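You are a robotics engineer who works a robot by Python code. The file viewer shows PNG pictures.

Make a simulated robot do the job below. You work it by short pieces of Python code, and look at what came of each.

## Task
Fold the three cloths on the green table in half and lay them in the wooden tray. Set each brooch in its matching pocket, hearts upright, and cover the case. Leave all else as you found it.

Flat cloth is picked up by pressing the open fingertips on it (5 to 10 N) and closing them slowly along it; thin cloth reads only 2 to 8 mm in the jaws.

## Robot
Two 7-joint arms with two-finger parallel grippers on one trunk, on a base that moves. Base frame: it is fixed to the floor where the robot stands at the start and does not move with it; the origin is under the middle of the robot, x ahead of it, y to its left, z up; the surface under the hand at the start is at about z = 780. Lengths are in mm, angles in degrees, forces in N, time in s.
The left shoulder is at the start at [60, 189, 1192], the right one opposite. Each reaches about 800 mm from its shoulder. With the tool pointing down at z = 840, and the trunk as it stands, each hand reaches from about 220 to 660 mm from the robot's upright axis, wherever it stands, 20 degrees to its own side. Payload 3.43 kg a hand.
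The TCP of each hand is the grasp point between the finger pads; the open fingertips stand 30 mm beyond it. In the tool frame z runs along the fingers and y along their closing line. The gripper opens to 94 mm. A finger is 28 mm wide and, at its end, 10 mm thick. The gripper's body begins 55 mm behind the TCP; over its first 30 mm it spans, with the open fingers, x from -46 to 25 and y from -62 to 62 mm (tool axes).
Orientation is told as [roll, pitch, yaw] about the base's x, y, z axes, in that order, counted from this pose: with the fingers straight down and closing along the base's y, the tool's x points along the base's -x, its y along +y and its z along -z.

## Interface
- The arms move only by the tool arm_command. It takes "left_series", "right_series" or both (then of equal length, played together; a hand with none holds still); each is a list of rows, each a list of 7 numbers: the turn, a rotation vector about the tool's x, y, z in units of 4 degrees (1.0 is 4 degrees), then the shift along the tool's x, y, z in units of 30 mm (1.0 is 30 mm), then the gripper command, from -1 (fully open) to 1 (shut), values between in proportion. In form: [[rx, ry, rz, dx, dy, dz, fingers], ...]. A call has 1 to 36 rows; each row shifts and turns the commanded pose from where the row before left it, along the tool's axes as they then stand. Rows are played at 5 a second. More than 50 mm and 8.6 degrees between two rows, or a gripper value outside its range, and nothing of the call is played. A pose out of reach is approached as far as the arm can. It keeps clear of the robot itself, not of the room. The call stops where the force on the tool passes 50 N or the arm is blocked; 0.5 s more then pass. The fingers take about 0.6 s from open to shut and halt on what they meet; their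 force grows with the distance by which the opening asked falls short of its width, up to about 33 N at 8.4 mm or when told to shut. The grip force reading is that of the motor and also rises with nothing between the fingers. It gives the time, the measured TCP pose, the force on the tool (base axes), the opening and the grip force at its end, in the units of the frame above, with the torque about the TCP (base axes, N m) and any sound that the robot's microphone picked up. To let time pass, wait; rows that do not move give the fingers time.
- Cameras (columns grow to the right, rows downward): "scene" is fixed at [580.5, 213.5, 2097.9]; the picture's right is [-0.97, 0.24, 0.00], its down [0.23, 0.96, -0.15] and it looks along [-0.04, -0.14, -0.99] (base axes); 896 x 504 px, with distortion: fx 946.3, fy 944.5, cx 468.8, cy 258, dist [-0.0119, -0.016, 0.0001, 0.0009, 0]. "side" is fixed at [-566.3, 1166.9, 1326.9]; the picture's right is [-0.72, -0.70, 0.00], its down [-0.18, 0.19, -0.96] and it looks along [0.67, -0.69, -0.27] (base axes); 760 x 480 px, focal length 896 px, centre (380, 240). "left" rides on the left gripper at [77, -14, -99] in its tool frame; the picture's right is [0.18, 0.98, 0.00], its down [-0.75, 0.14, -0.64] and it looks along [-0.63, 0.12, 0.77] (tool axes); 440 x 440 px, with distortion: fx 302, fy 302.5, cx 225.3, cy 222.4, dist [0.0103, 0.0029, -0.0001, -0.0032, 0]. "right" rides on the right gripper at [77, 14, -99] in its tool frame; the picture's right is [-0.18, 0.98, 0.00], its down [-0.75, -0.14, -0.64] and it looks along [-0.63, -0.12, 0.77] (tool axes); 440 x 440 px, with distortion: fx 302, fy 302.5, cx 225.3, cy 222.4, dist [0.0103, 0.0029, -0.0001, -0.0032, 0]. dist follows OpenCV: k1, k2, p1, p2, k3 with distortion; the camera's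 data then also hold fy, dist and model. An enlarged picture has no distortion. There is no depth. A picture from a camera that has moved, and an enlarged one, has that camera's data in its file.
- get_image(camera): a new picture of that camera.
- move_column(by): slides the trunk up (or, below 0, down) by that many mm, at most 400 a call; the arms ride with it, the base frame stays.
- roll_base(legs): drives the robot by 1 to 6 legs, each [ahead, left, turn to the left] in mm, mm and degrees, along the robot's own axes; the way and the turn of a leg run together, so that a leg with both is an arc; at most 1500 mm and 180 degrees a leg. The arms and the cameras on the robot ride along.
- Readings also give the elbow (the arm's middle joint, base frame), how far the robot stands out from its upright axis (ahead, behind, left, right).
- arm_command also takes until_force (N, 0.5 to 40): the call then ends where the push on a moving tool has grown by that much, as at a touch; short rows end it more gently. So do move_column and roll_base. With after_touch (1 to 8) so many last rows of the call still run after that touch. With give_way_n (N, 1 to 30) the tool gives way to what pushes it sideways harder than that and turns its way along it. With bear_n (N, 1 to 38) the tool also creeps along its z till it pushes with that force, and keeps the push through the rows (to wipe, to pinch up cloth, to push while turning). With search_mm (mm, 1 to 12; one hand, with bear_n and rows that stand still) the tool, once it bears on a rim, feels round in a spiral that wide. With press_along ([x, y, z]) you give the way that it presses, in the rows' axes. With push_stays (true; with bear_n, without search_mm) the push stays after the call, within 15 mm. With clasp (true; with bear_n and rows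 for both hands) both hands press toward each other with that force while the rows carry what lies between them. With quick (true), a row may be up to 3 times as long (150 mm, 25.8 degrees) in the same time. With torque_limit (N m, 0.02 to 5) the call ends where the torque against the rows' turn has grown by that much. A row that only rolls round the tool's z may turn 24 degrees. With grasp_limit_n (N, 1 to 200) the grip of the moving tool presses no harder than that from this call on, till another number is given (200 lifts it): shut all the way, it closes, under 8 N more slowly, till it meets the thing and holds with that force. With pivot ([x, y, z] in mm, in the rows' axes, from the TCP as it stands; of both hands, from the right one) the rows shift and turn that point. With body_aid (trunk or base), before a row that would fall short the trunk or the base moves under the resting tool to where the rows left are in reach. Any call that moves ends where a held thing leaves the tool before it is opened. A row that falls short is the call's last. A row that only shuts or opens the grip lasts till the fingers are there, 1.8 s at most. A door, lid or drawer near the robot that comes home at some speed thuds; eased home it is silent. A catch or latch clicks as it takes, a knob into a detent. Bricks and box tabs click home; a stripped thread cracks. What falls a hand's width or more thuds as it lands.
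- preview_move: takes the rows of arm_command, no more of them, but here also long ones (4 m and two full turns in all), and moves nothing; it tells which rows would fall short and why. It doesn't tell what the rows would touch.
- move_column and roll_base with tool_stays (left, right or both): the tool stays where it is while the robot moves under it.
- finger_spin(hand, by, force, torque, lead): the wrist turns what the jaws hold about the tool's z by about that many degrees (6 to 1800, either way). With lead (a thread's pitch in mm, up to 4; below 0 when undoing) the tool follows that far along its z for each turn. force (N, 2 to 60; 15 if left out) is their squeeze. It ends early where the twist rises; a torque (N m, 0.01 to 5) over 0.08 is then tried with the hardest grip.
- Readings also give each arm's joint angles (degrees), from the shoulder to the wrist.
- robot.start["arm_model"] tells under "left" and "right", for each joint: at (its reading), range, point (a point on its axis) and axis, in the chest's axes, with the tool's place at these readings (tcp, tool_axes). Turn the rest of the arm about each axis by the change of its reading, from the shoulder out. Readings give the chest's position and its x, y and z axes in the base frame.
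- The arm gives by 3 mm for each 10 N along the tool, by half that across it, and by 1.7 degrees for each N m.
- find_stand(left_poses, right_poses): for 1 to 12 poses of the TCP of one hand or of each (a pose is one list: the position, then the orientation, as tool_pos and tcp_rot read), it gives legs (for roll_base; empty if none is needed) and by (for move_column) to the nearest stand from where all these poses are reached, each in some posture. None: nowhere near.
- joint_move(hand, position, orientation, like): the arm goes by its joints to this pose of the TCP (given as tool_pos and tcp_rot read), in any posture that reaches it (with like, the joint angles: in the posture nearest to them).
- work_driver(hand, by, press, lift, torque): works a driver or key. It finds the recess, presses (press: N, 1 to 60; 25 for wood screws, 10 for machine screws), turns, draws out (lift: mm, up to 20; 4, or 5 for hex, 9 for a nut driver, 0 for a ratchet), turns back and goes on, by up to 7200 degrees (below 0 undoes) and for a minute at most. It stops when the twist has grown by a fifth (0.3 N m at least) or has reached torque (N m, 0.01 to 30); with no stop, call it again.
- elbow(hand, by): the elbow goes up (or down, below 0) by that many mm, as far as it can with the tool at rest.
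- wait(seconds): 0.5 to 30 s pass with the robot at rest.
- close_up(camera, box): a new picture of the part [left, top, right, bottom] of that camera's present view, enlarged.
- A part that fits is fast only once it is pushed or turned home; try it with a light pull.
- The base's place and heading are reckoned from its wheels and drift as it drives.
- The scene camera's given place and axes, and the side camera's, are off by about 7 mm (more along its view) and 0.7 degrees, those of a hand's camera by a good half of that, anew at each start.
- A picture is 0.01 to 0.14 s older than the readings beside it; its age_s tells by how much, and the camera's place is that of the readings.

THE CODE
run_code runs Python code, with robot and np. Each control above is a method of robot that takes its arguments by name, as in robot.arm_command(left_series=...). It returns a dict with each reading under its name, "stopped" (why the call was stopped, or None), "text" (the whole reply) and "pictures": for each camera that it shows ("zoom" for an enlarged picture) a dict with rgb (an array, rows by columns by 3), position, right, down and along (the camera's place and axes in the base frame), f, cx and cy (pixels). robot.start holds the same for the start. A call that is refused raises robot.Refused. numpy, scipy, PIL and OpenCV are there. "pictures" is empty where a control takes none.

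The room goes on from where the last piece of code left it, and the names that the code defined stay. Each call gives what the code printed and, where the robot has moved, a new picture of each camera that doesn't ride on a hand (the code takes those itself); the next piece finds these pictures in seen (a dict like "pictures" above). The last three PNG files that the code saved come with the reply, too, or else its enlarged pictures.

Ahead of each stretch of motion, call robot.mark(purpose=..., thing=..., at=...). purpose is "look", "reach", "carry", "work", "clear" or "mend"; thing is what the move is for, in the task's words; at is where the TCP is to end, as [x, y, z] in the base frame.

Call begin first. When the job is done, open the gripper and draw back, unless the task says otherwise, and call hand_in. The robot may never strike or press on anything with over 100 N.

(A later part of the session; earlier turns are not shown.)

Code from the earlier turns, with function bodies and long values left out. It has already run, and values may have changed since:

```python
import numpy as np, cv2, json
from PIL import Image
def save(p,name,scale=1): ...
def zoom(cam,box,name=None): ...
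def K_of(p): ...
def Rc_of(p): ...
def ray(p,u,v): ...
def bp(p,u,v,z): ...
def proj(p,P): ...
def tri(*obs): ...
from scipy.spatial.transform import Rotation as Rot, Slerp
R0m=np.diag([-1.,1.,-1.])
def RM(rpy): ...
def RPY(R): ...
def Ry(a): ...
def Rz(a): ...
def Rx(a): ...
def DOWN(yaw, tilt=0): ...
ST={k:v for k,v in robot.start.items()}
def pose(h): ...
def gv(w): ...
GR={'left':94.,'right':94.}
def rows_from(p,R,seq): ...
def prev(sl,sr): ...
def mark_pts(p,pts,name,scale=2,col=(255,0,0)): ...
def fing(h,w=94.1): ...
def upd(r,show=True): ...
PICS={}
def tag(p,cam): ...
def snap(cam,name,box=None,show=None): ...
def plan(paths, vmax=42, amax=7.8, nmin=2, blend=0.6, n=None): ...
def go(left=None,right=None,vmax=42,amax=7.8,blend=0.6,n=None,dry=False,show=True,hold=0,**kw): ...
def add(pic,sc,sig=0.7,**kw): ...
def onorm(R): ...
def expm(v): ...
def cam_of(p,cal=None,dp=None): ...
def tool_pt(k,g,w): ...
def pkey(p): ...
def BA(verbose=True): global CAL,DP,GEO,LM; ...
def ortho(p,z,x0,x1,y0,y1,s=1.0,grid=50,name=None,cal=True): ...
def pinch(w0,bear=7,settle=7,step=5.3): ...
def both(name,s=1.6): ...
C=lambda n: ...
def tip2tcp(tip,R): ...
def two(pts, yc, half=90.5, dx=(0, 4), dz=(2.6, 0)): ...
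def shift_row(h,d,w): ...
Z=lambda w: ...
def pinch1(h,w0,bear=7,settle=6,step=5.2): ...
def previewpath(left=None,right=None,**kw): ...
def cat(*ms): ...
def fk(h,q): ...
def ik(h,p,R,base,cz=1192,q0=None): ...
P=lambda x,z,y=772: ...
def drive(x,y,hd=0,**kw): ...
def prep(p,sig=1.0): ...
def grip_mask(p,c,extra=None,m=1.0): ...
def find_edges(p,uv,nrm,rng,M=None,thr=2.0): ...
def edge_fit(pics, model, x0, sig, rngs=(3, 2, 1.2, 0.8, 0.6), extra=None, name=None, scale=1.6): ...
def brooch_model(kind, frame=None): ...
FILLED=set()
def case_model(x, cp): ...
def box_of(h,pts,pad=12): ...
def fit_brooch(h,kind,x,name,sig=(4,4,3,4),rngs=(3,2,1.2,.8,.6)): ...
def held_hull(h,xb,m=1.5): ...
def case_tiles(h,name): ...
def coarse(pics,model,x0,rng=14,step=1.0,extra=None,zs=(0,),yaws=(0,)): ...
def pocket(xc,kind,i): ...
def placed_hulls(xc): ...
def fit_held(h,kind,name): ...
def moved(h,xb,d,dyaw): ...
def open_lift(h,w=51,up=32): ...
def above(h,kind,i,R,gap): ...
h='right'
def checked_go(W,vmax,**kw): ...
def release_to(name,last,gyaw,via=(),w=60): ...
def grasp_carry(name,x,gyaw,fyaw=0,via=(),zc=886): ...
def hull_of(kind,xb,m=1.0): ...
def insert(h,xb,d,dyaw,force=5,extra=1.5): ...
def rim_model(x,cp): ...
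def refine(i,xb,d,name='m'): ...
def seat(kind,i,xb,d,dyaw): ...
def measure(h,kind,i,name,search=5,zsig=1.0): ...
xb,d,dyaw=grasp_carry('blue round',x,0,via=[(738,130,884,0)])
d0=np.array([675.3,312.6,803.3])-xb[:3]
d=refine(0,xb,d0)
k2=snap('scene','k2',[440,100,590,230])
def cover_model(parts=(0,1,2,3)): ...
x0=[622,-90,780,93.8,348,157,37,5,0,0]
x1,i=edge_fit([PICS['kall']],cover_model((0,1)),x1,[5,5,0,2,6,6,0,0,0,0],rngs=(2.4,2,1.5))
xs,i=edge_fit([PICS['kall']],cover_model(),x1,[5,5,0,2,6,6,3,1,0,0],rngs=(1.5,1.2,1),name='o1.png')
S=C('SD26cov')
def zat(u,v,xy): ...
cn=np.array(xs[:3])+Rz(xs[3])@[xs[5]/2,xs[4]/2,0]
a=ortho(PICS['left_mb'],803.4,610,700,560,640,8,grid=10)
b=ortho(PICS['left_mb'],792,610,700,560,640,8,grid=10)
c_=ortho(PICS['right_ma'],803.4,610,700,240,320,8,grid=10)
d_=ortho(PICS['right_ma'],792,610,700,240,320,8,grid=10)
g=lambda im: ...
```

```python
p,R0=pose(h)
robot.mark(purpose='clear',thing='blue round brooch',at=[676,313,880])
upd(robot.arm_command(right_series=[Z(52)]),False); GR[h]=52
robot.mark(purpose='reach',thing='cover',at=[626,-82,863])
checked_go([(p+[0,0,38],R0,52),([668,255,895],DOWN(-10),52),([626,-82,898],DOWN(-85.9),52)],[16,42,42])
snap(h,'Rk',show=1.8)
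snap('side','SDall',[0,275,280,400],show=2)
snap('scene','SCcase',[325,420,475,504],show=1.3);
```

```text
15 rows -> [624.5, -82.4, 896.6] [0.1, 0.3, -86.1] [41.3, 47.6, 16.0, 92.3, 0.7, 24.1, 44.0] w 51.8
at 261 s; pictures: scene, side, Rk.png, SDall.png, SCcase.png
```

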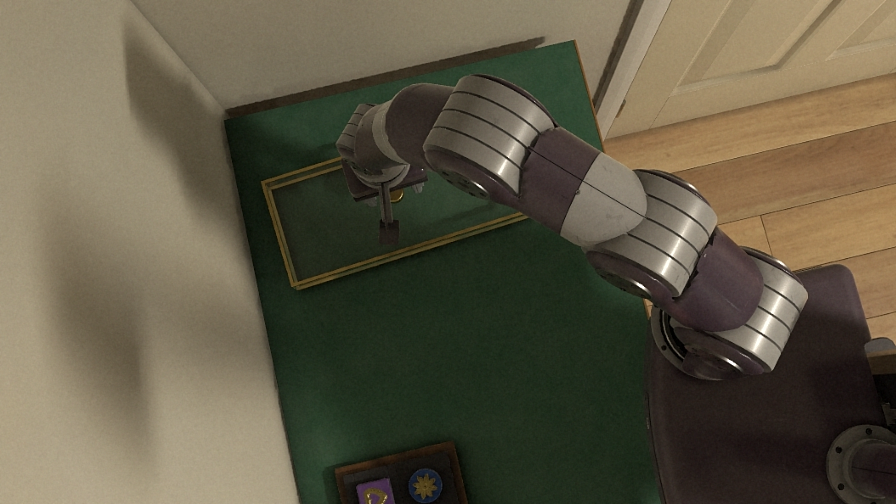

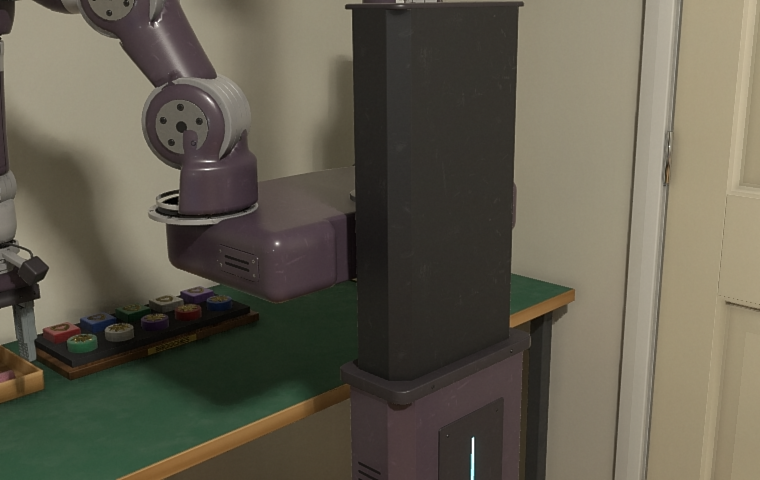

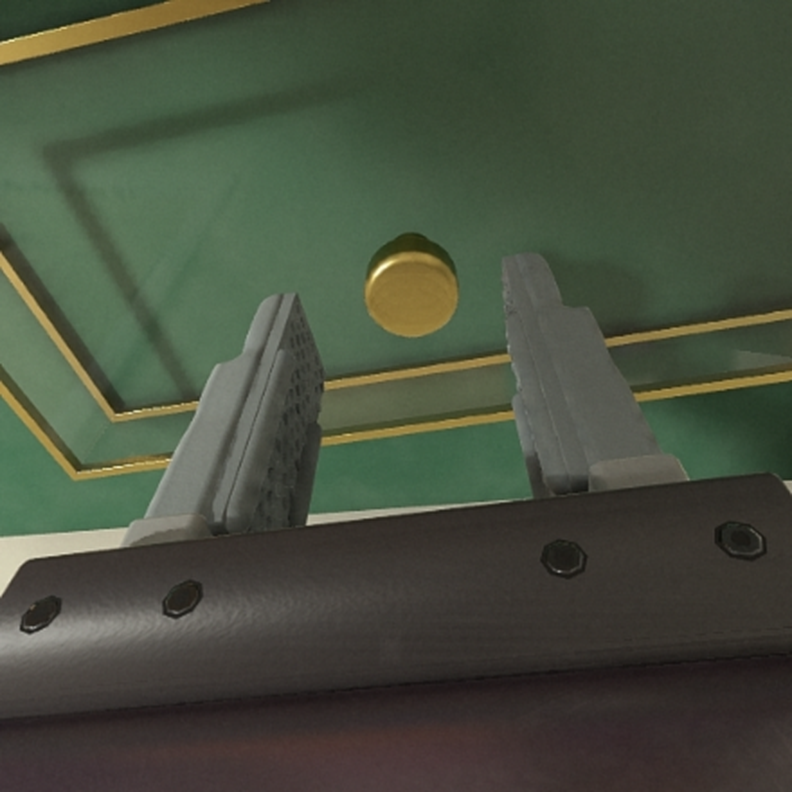

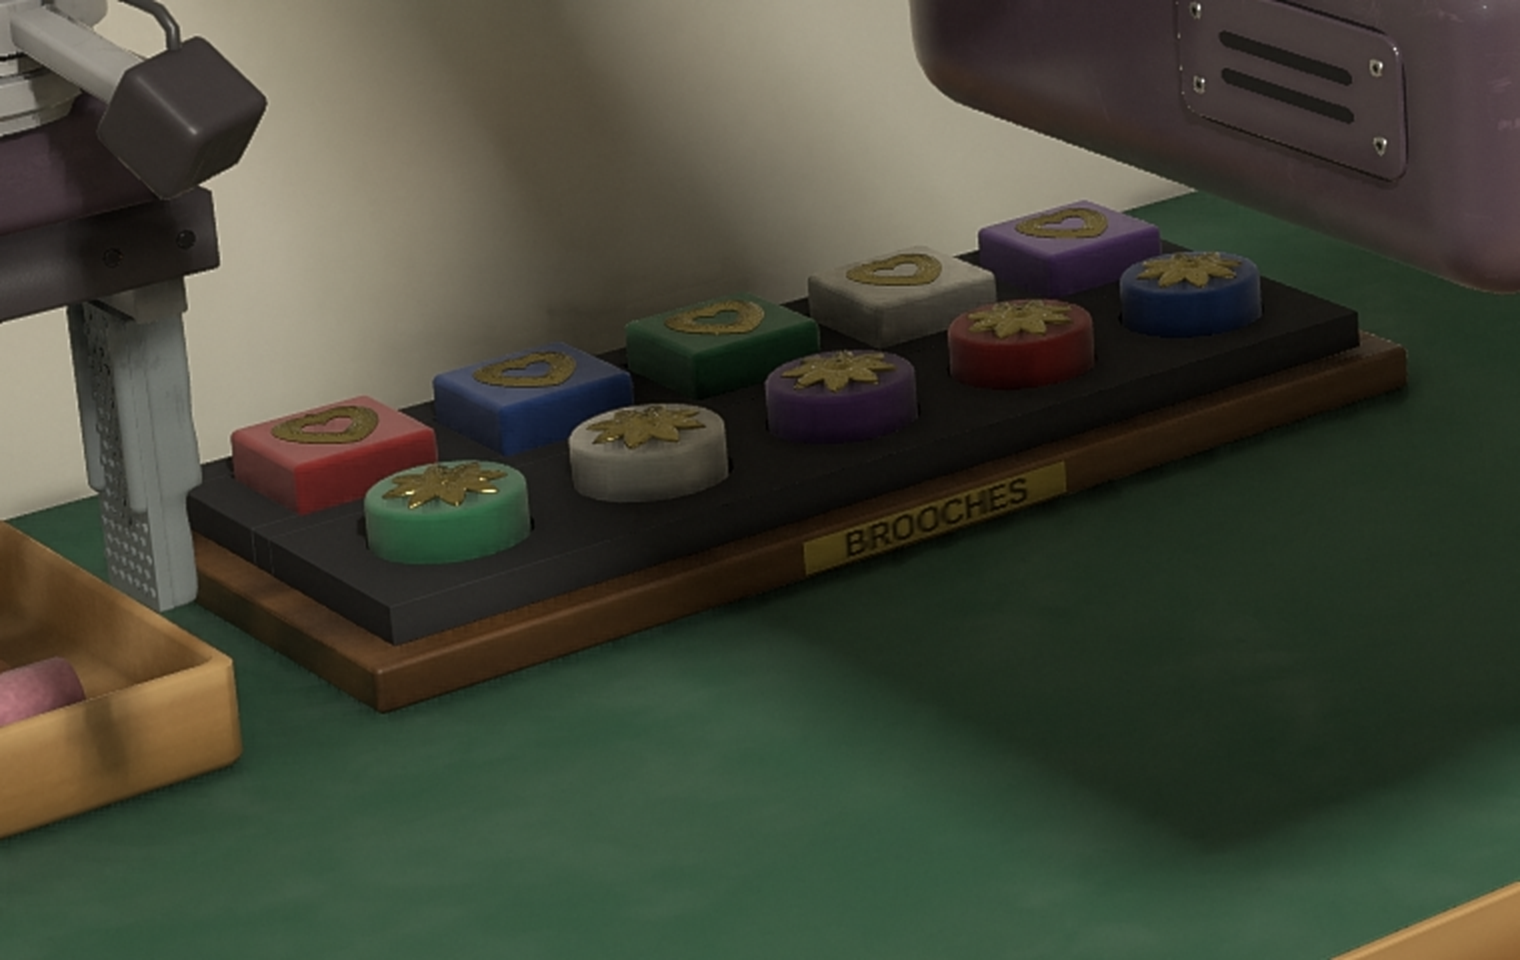

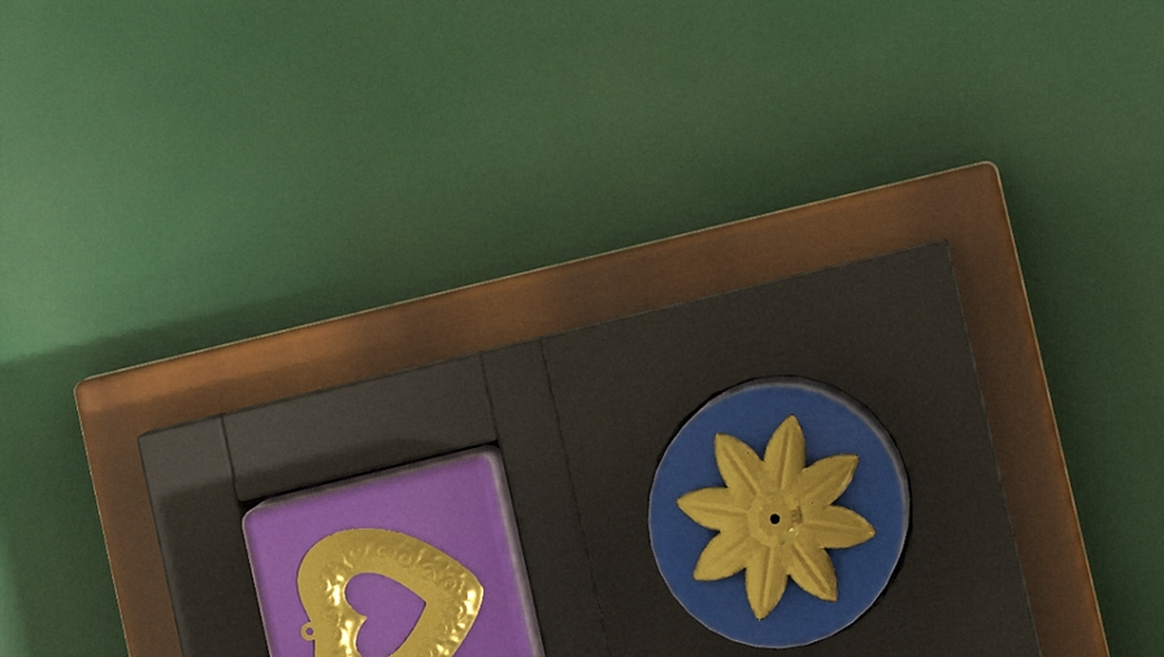

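```python
def tiles4(h,n): return [snap(h,n+'a',[0,0,160,160]),snap(h,n+'b',[0,130,160,290]),snap(h,n+'c',[150,110,310,270]),snap(h,n+'d',[280,100,440,260])]
T=tiles4(h,'ck')
x0=[626.3,-82.2,778.5,-85.9,346.5,156.8,43.7,4.4,0,0]
x1=coarse(T,cover_model(),x0,rng=6,step=.75,yaws=(-.5,0,.5)); print(x1)
xk,i=edge_fit(T,cover_model(),x1,[4,4,1,1,0,0,1,0,0,0],rngs=(1.8,1.5,1.2,1),scale=.9,name='o1.png'); print(xk,i['inl'],i['n'],i['med'])
kz=snap(h,'knob',[190,120,270,200])
y,i=edge_fit([kz],brooch_model('rd'),[xk[0],xk[1],839.5,0,28,13,0,0],[4,4,0,0,1,1,0,0],rngs=(2.5,1.5,1,.7),name='o2.png'); print(y,i['inl'],i['n'],i['med'])
print([bp(C('SCcase'),u/1.3,v/1.3,804).round(1) for u,v in((139,436),(947,240))],[bp(C('SCcase'),u/1.3,v/1.3,791).round(1) for u,v in((73,383),(996,160))])
```

```text
[627.05 -83.7  778.5  -85.9  346.5  156.8   43.7    4.4    0.     0.  ]
[627.21 -83.91 778.66 -86.07 346.5  156.8   43.69   4.4    0.     0.  ] 230 254 0.07
[625.79 -83.18 839.5    0.    27.99  13.     0.     0.  ] 71 72 0.04
[array([781.5, 265. , 804. ]), array([637.3, 265. , 804. ])] [array([792.9, 253.9, 791. ]), array([626.3, 254. , 791. ])]
at 261 s; pictures: o1.png, o2.png
```

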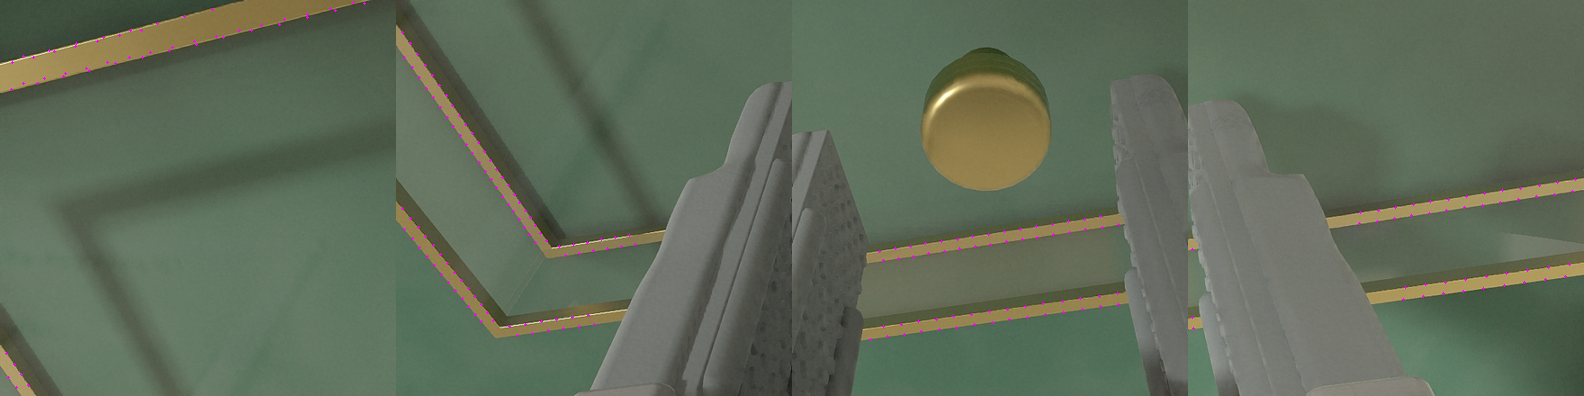

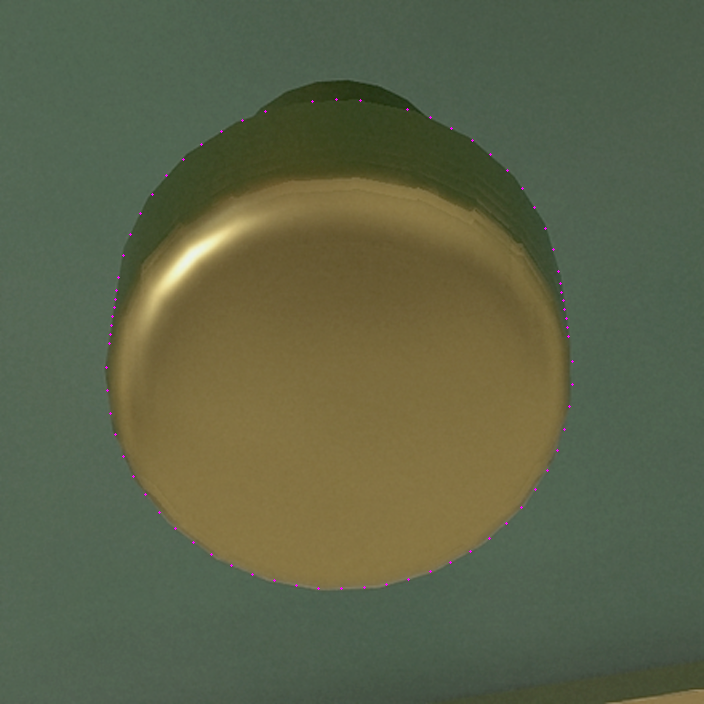

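```python
R=DOWN(-86.0); g=np.array([625.9,-83.3,862.5]); p,R0=pose(h)
S=plan({h:[(p,R0,52),(g+[0,0,16],R,46),(g,R,42)]},[16,10])[h]
r=upd(robot.arm_command(right_series=rows_from(p,R0,S)+[Z(0)]*2)); GR[h]=0
assert 24<ST['right_width']<29
T0=tiles4(h,'cg'); GP=pose(h)
xg_,i=edge_fit(T0,cover_model(),[*xk[:4],345.4,156,43.7,4.4,0,0],[3,3,1,1,0,0,0,0,0,0],rngs=(1.8,1.5,1.2,1),scale=.9); print(xg_,i['inl'],i['n'],i['med'])
robot.mark(purpose='carry',thing='cover',at=[709,441,876])
p,R=pose(h)
go(right=[(p+[0,0,66],R)],vmax=16,blend=.8)
T1=tiles4(h,'cl'); p1,R1=pose(h)
x1=xg_.copy(); x1[:3]+=p1-p
xl_,i=edge_fit(T1,cover_model(),x1,[3,3,2,1,0,0,0,0,2,2],rngs=(2.5,1.8,1.2,1),scale=.9,name='o1.png'); print(xl_,i['inl'],i['n'],i['med'])
print(ST['right_ft_torque'])
```

```text
t 262.8 stopped None base [251.8, 382.7, -0.3] chest [252.7, 381.5, 1189.0]
  left [539.7, 739.6, 900.2] [0.0, 0.0, 0.3] F [-0.1, -0.1, 0.4] w 52.0 g 0.0
  right [625.7, -82.4, 862.5] [0.0, -0.2, -86.1] F [1.3, 1.5, 0.8] w 27.1 g 33.3
[627.98 -83.45 779.95 -86.16 345.4  156.    43.7    4.4    0.     0.  ] 147 157 0.08
7 rows
t 264.7 stopped None base [251.8, 382.7, -0.3] chest [252.9, 381.1, 1189.0]
  left [539.9, 739.3, 900.3] [0.0, 0.0, 0.3] F [-0.1, 0.0, 0.3] w 52.0 g 0.0
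  right [626.3, -83.3, 927.8] [-0.1, -0.1, -86.1] F [-0.3, -0.3, -5.1] w 27.1 g 32.7
[625.15 -84.67 844.11 -85.46 345.4  156.    43.7    4.4    0.68  -0.76] 157 161 0.07
[0.05, -0.02, 0.0]
at 265 s; pictures: scene, side, o1.png
```

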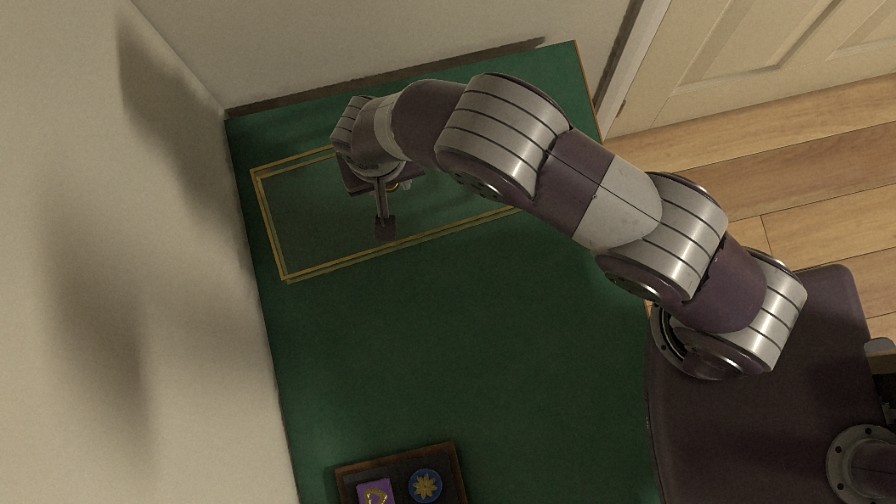

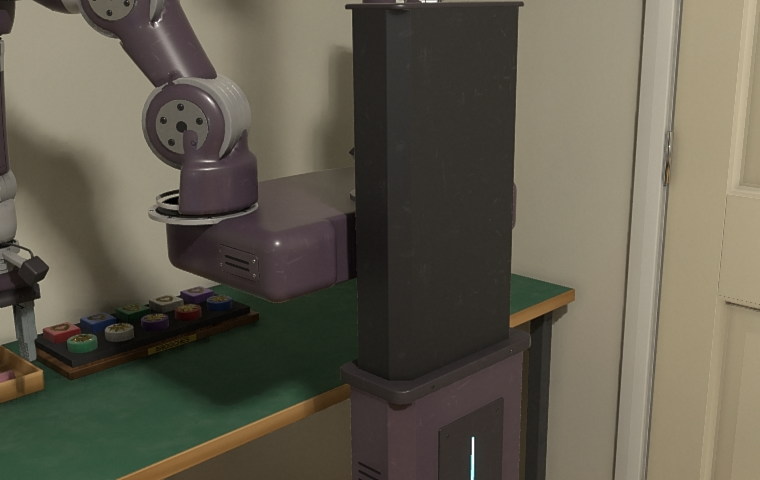

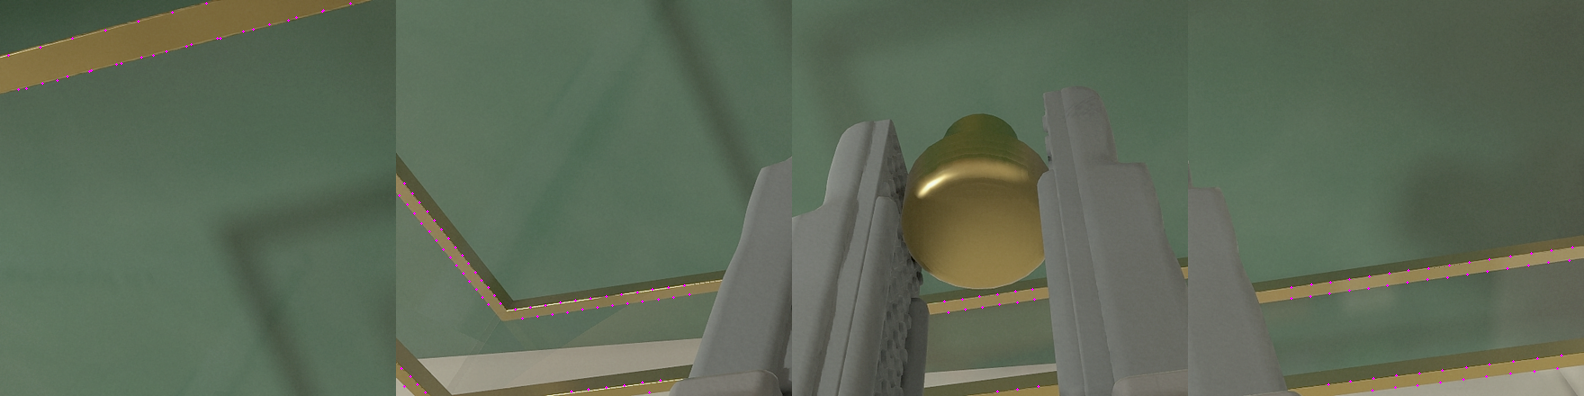

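```python
x0f,i=edge_fit(T0,cover_model(),xg_,[3,3,2,1,0,0,0,0,2,2],rngs=(2.5,1.8,1.2,1)); print('on table',x0f,i['med'])
def in_tool(x,pic):
    c=cam_of(pic); Rc=Rz(x[3])@Rx(x[8])@Ry(x[9]); return c['tR2'].T@(x[:3]-c['tp2']), c['tR2'].T@Rc
a0,A0=in_tool(x0f,T0[0]); a1,A1=in_tool(xl_,T1[0]); print(a0,a1,Rot.from_matrix(A0.T@A1).as_rotvec(degrees=True))
ag,Ag=in_tool(xg_,T0[0]); print('flat fit',ag,Rot.from_matrix(Ag@R0m).as_euler('xyz',degrees=True))
p,R=pose(h)
W=[([628,20,932],DOWN(-62),0),([640,210,932],DOWN(-12),0),([695,400,926],DOWN(-.2),0),([709,441,912],DOWN(-.2),0)]
checked_go(W,[30,34,34,20],amax=6,blend=1.0)
both('30',1.8);
```

```text
on table [624.64 -83.84 778.92 -85.45 345.4  156.    43.7    4.4    0.79  -0.82] 0.07
[-1.22 -1.19 83.58] [-1.3  -1.16 83.69] [-0.03 -0.05 -0.01]
flat fit [-1.05  2.16 82.55] [ 0.03  0.1  -0.05]
20 rows -> [707.1, 441.9, 912.6] [0.0, -0.2, -0.1] [-32.2, 51.7, 13.6, 80.2, -0.1, 34.1, 32.2] w 27.1
at 270 s; pictures: scene, side, both.png
```

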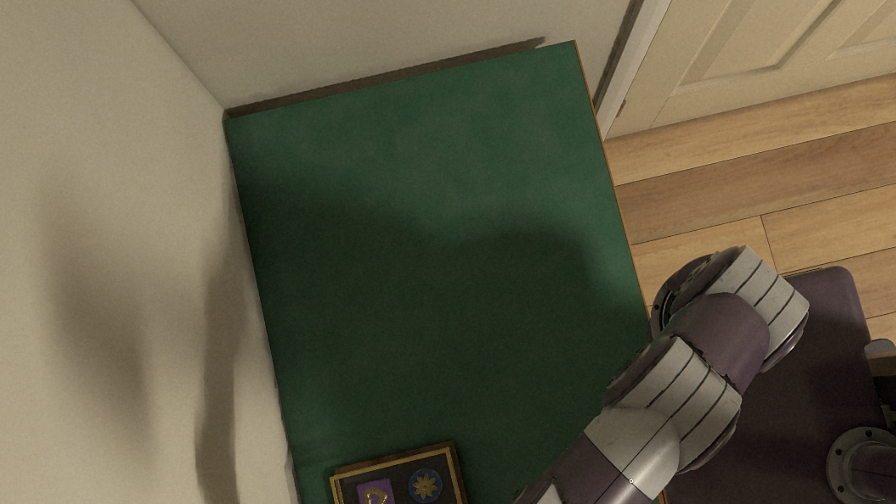

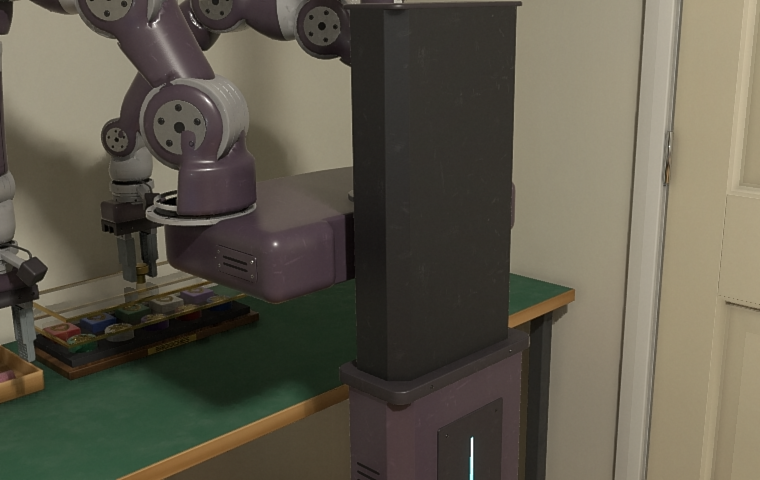

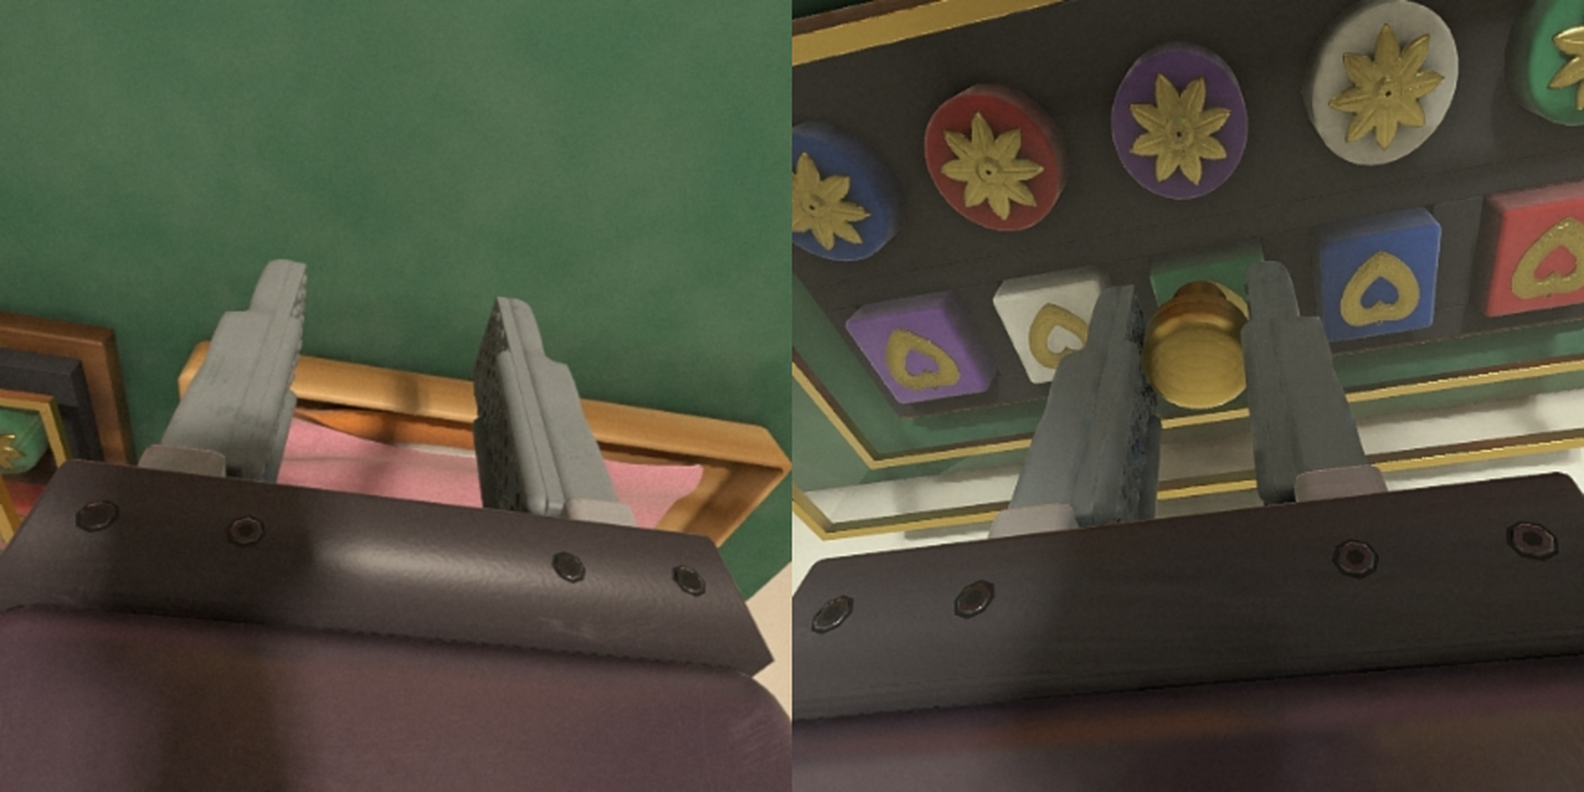

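```python
p,R=pose(h)
go(right=[([708.4,441.4,891.0],DOWN(-.17))],vmax=8,amax=6)
def shots(n):
    s=snap('scene',n+'s',[322,425,472,504]); l=snap('left',n+'l',[0,170,110,280]); d_=snap('side',n+'d',[10,300,150,388])
    rs=[snap('right',n+'ra',[0,0,150,150]),snap('right',n+'rb',[0,140,150,290]),snap('right',n+'rc',[290,120,440,270])]
    return s,l,d_,rs
s,l,d_,rs=shots('cv1')
G=lambda p:np.clip(255*(np.asarray(p['rgb'])/255.)**.7,0,255).astype(np.uint8)
save(np.hstack([G(q) for q in rs]),'o1.png',1.2); save(G(s),'o2.png',1.6); save(np.hstack([cv2.resize(G(l),(480,480)),G(d_)]),'o3.png',1.3)
```

```text
5 rows
t 271.7 stopped None base [251.8, 382.7, -0.3] chest [253.3, 383.6, 1188.9]
  left [539.7, 740.5, 899.6] [-0.1, 0.0, 0.3] F [0.0, 0.0, 0.4] w 52.0 g 0.0
  right [707.9, 441.2, 890.1] [0.0, 0.0, -0.1] F [-0.1, 0.0, -4.6] w 27.1 g 32.7
at 272 s; pictures: scene, side, o1.png, o2.png, o3.png
```

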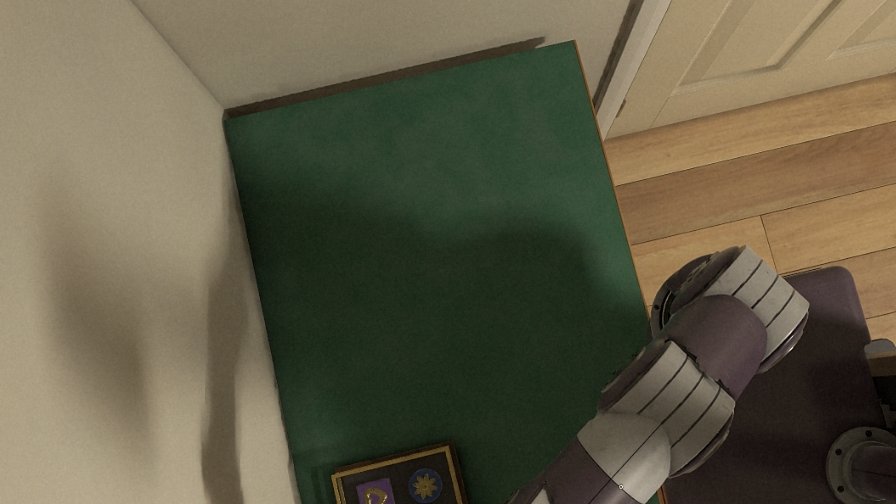

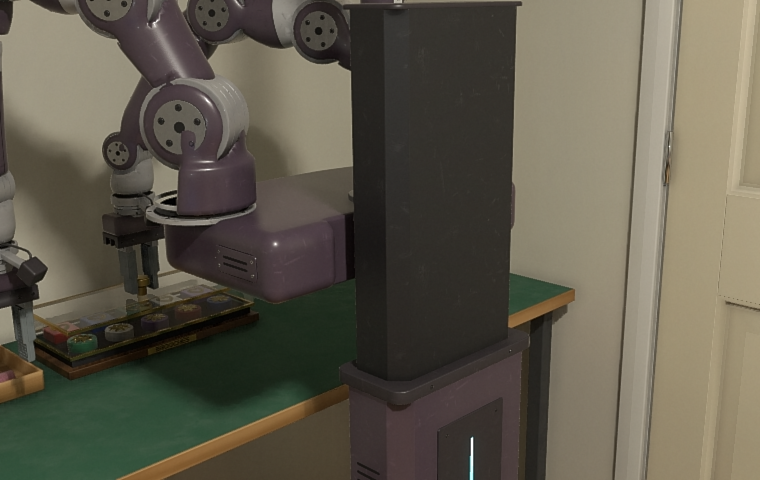

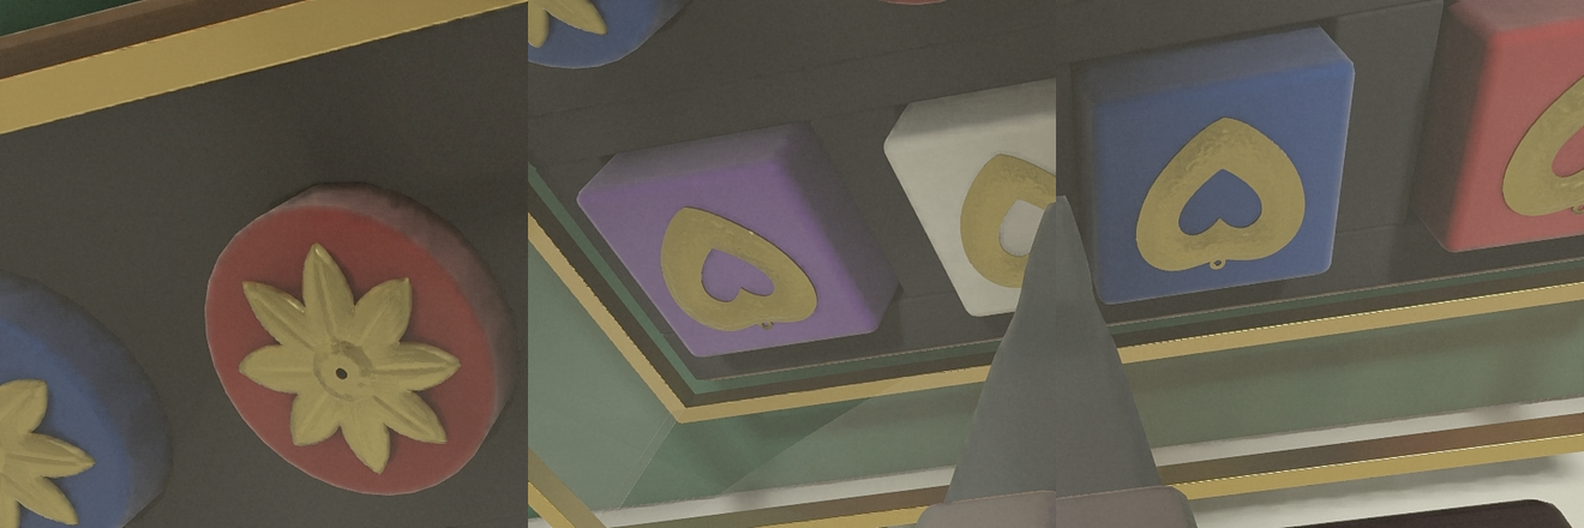

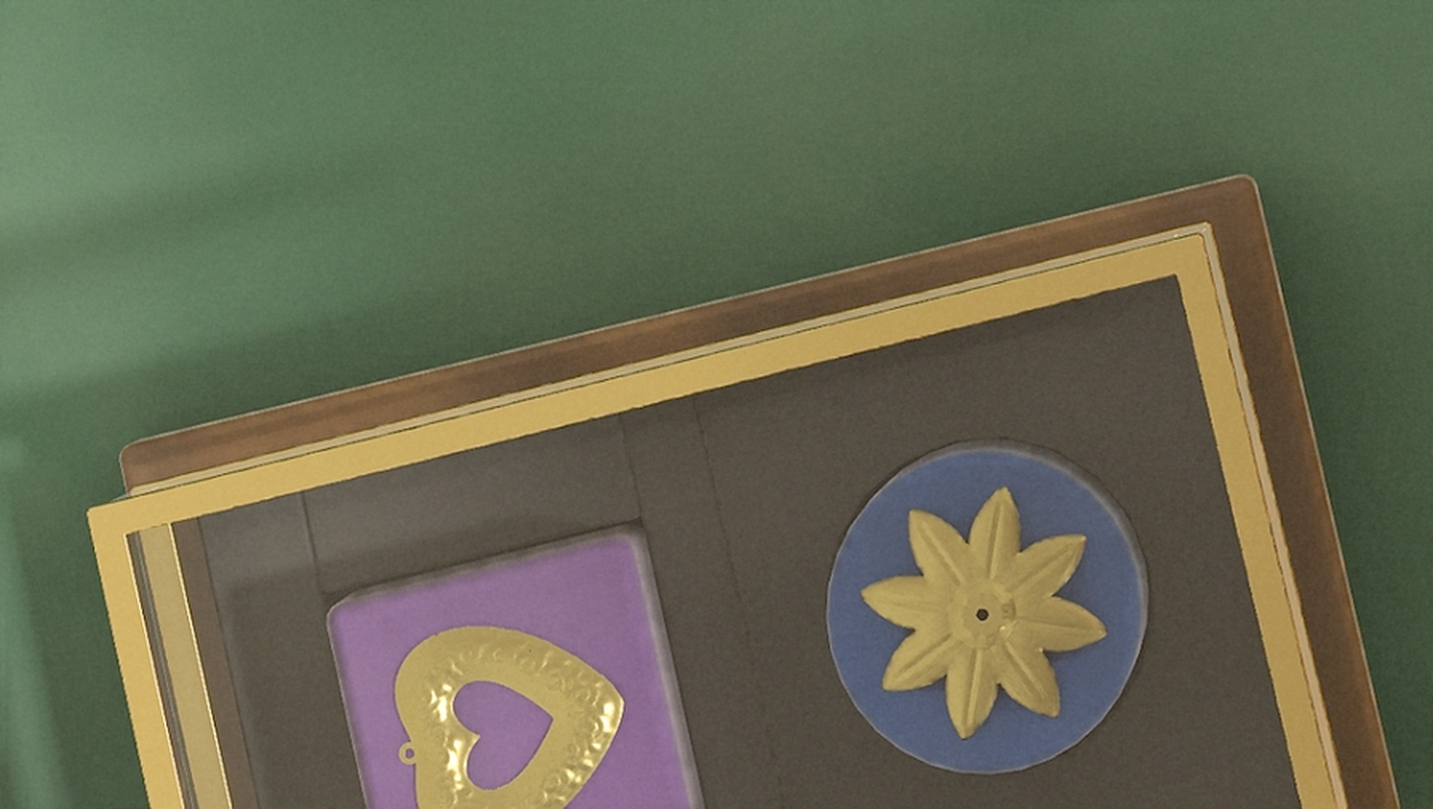

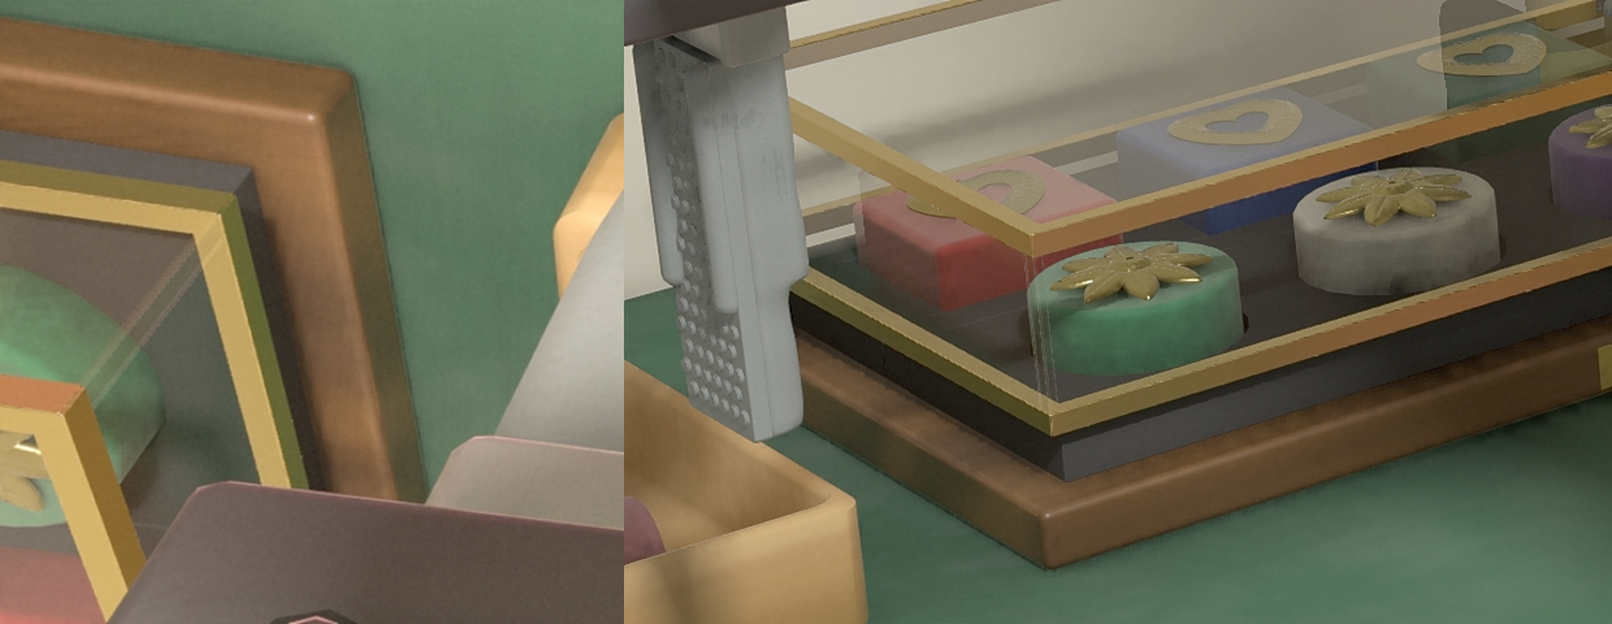

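```python
import inspect
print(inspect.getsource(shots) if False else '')
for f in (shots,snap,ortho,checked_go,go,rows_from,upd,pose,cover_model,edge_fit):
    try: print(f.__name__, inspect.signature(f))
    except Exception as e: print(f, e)
print(pose('right'))
print([k for k in PICS.keys()][-20:])
shots('cv2')
```

```text
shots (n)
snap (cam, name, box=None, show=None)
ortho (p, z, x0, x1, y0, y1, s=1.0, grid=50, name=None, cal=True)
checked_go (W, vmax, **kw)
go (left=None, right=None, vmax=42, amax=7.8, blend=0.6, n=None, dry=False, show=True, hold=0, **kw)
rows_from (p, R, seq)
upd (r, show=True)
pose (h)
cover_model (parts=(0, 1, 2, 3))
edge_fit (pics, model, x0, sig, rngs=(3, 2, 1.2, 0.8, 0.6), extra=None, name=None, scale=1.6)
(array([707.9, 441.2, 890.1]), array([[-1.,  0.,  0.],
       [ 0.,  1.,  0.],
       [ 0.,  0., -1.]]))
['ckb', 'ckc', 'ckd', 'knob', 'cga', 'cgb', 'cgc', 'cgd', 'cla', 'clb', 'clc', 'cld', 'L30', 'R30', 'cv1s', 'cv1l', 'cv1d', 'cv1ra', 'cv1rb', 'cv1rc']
at 272 s; pictures: 458_zoom.png, 459_zoom.png, 460_zoom.png
```

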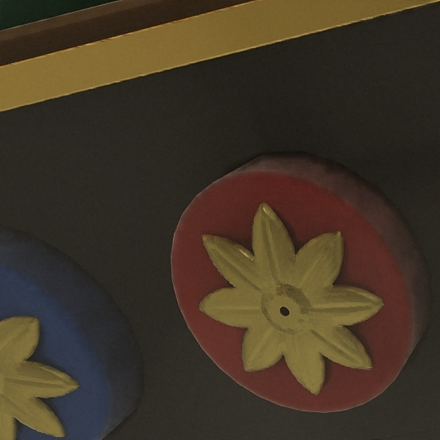

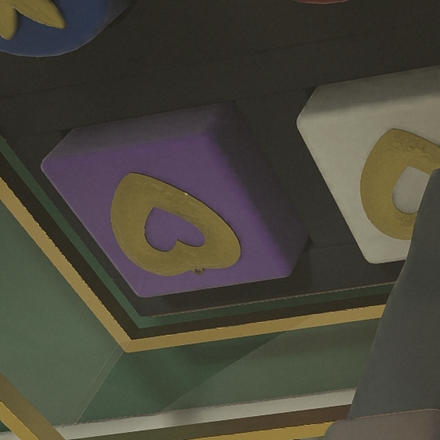

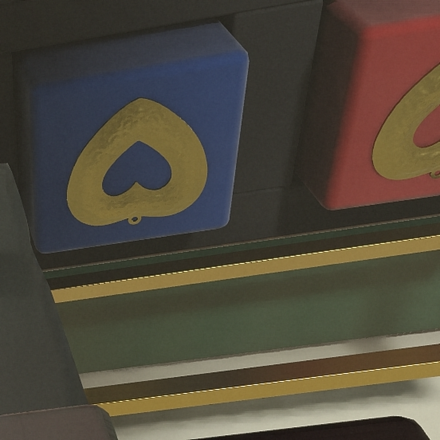

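```python
from PIL import Image
print([k for k in PICS.keys()][-8:])
for k in ['cv2s','cv2l','cv2d']:
    p=PICS[k]; print(k,p['rgb'].shape,p['f'],p['cx'],p['cy'])
    im=Image.fromarray(p['rgb'].astype(np.uint8)); im=im.resize((int(im.width*1.5),int(im.height*1.5)),Image.LANCZOS); im.save(f'/tmp/v_{k}.png')
```

```text
['cv1rb', 'cv1rc', 'cv2s', 'cv2l', 'cv2d', 'cv2ra', 'cv2rb', 'cv2rc']
cv2s (506, 896, 3) 5644.8 877.1 -982.7
cv2l (440, 440, 3) 1215.0 895.4 209.5
cv2d (480, 760, 3) 4862.3 2008.6 -324.6
at 272 s; pictures: v_cv2s.png, v_cv2l.png, v_cv2d.png
```

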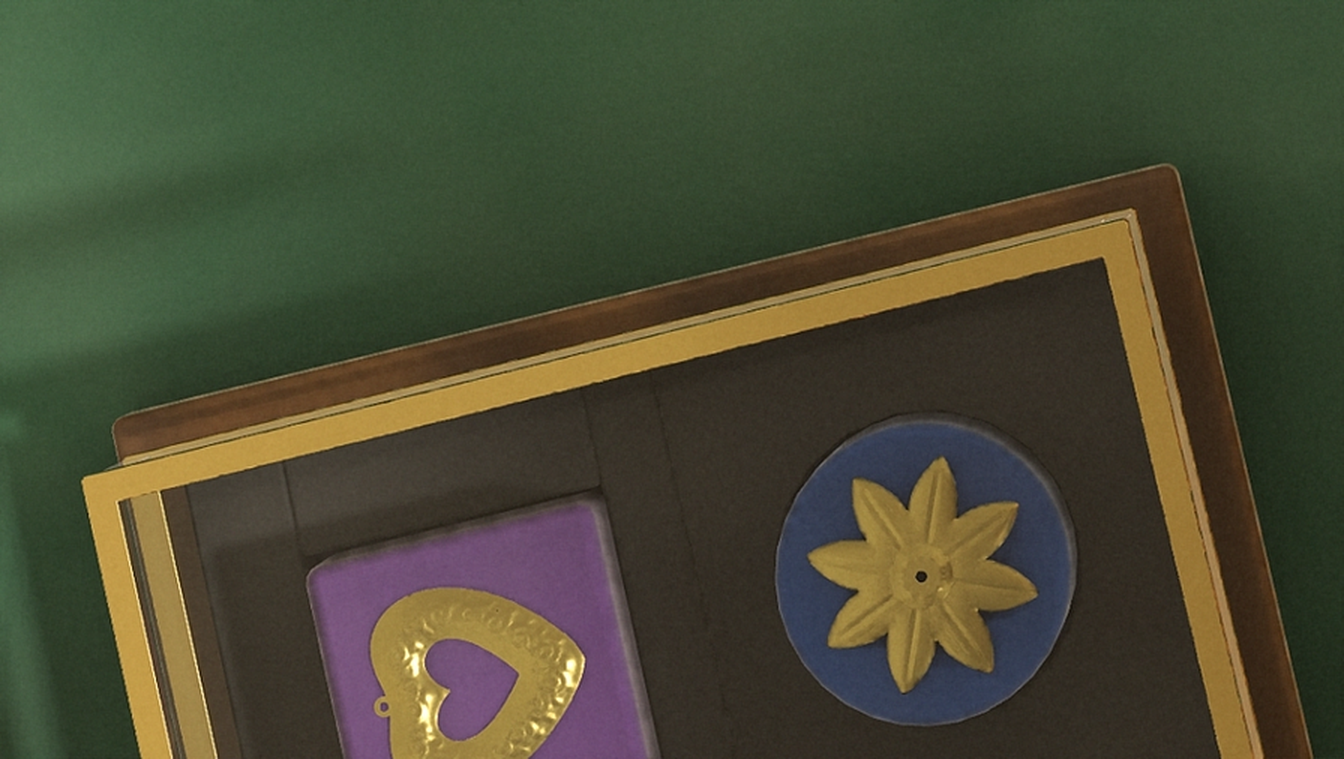

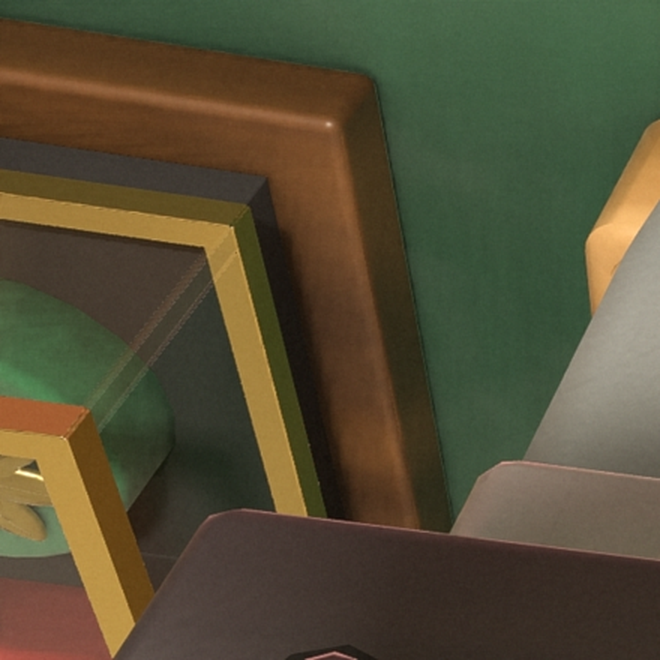

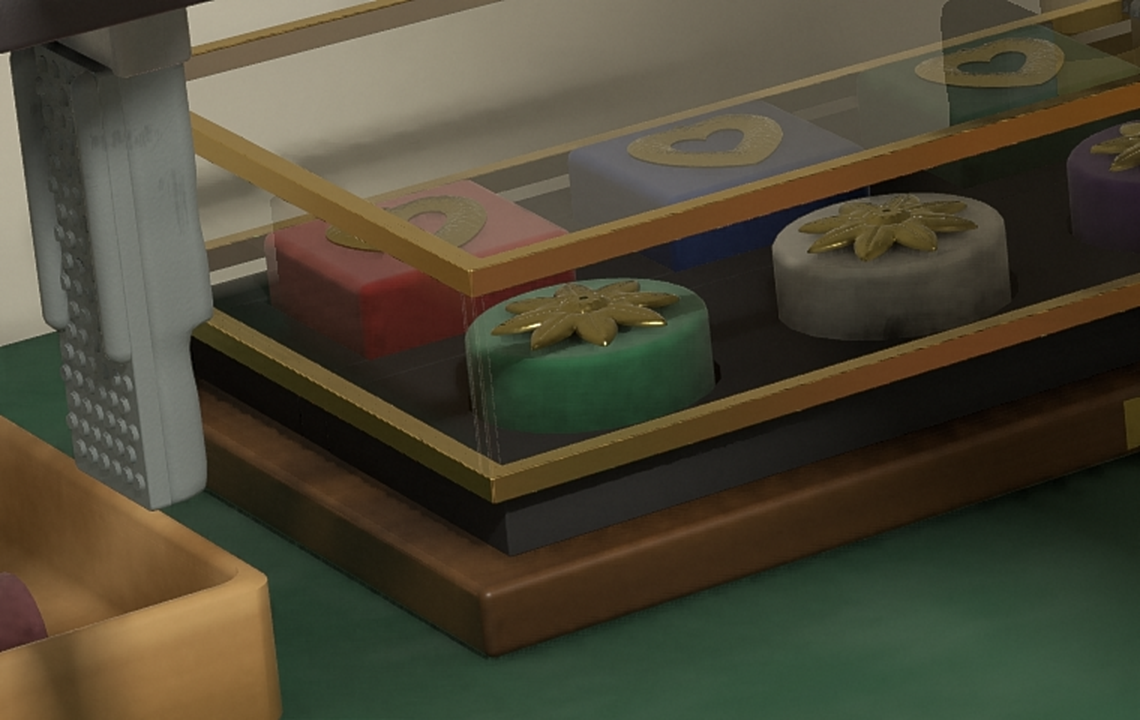

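```python
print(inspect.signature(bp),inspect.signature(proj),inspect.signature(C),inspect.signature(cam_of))
import cv2
def crop(k,box,s,name,gam=0.6):
    a=PICS[k]['rgb'].astype(float)/255
    a=(a**gam*255).astype(np.uint8)
    im=Image.fromarray(a).crop(box); im=im.resize((im.width*s,im.height*s),Image.BICUBIC)
    a=np.array(im).copy()
    for x in range((box[0]+9)//10*10,box[2],10):
        cv2.line(a,(int((x-box[0]+.5)*s),0),(int((x-box[0]+.5)*s),8),(255,255,0),1); 
        if x%20==0: cv2.putText(a,str(x),(int((x-box[0]+.5)*s)-12,22),0,0.4,(255,255,0),1)
    for y in range((box[1]+9)//10*10,box[3],10):
        cv2.line(a,(0,int((y-box[1]+.5)*s)),(8,int((y-box[1]+.5)*s)),(255,255,0),1); 
        if y%20==0: cv2.putText(a,str(y),(10,int((y-box[1]+.5)*s)+4),0,0.4,(255,255,0),1)
    Image.fromarray(a).save(f'/tmp/{name}.png')
crop('cv2d',(280,280,400,400),8,'c1')
crop('cv2l',(110,90,230,210),8,'c2')
crop('cv2rb',(80,260,200,380),8,'c3')
```

```text
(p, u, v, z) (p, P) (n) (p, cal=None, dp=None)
at 272 s; pictures: c1.png, c2.png, c3.png
```

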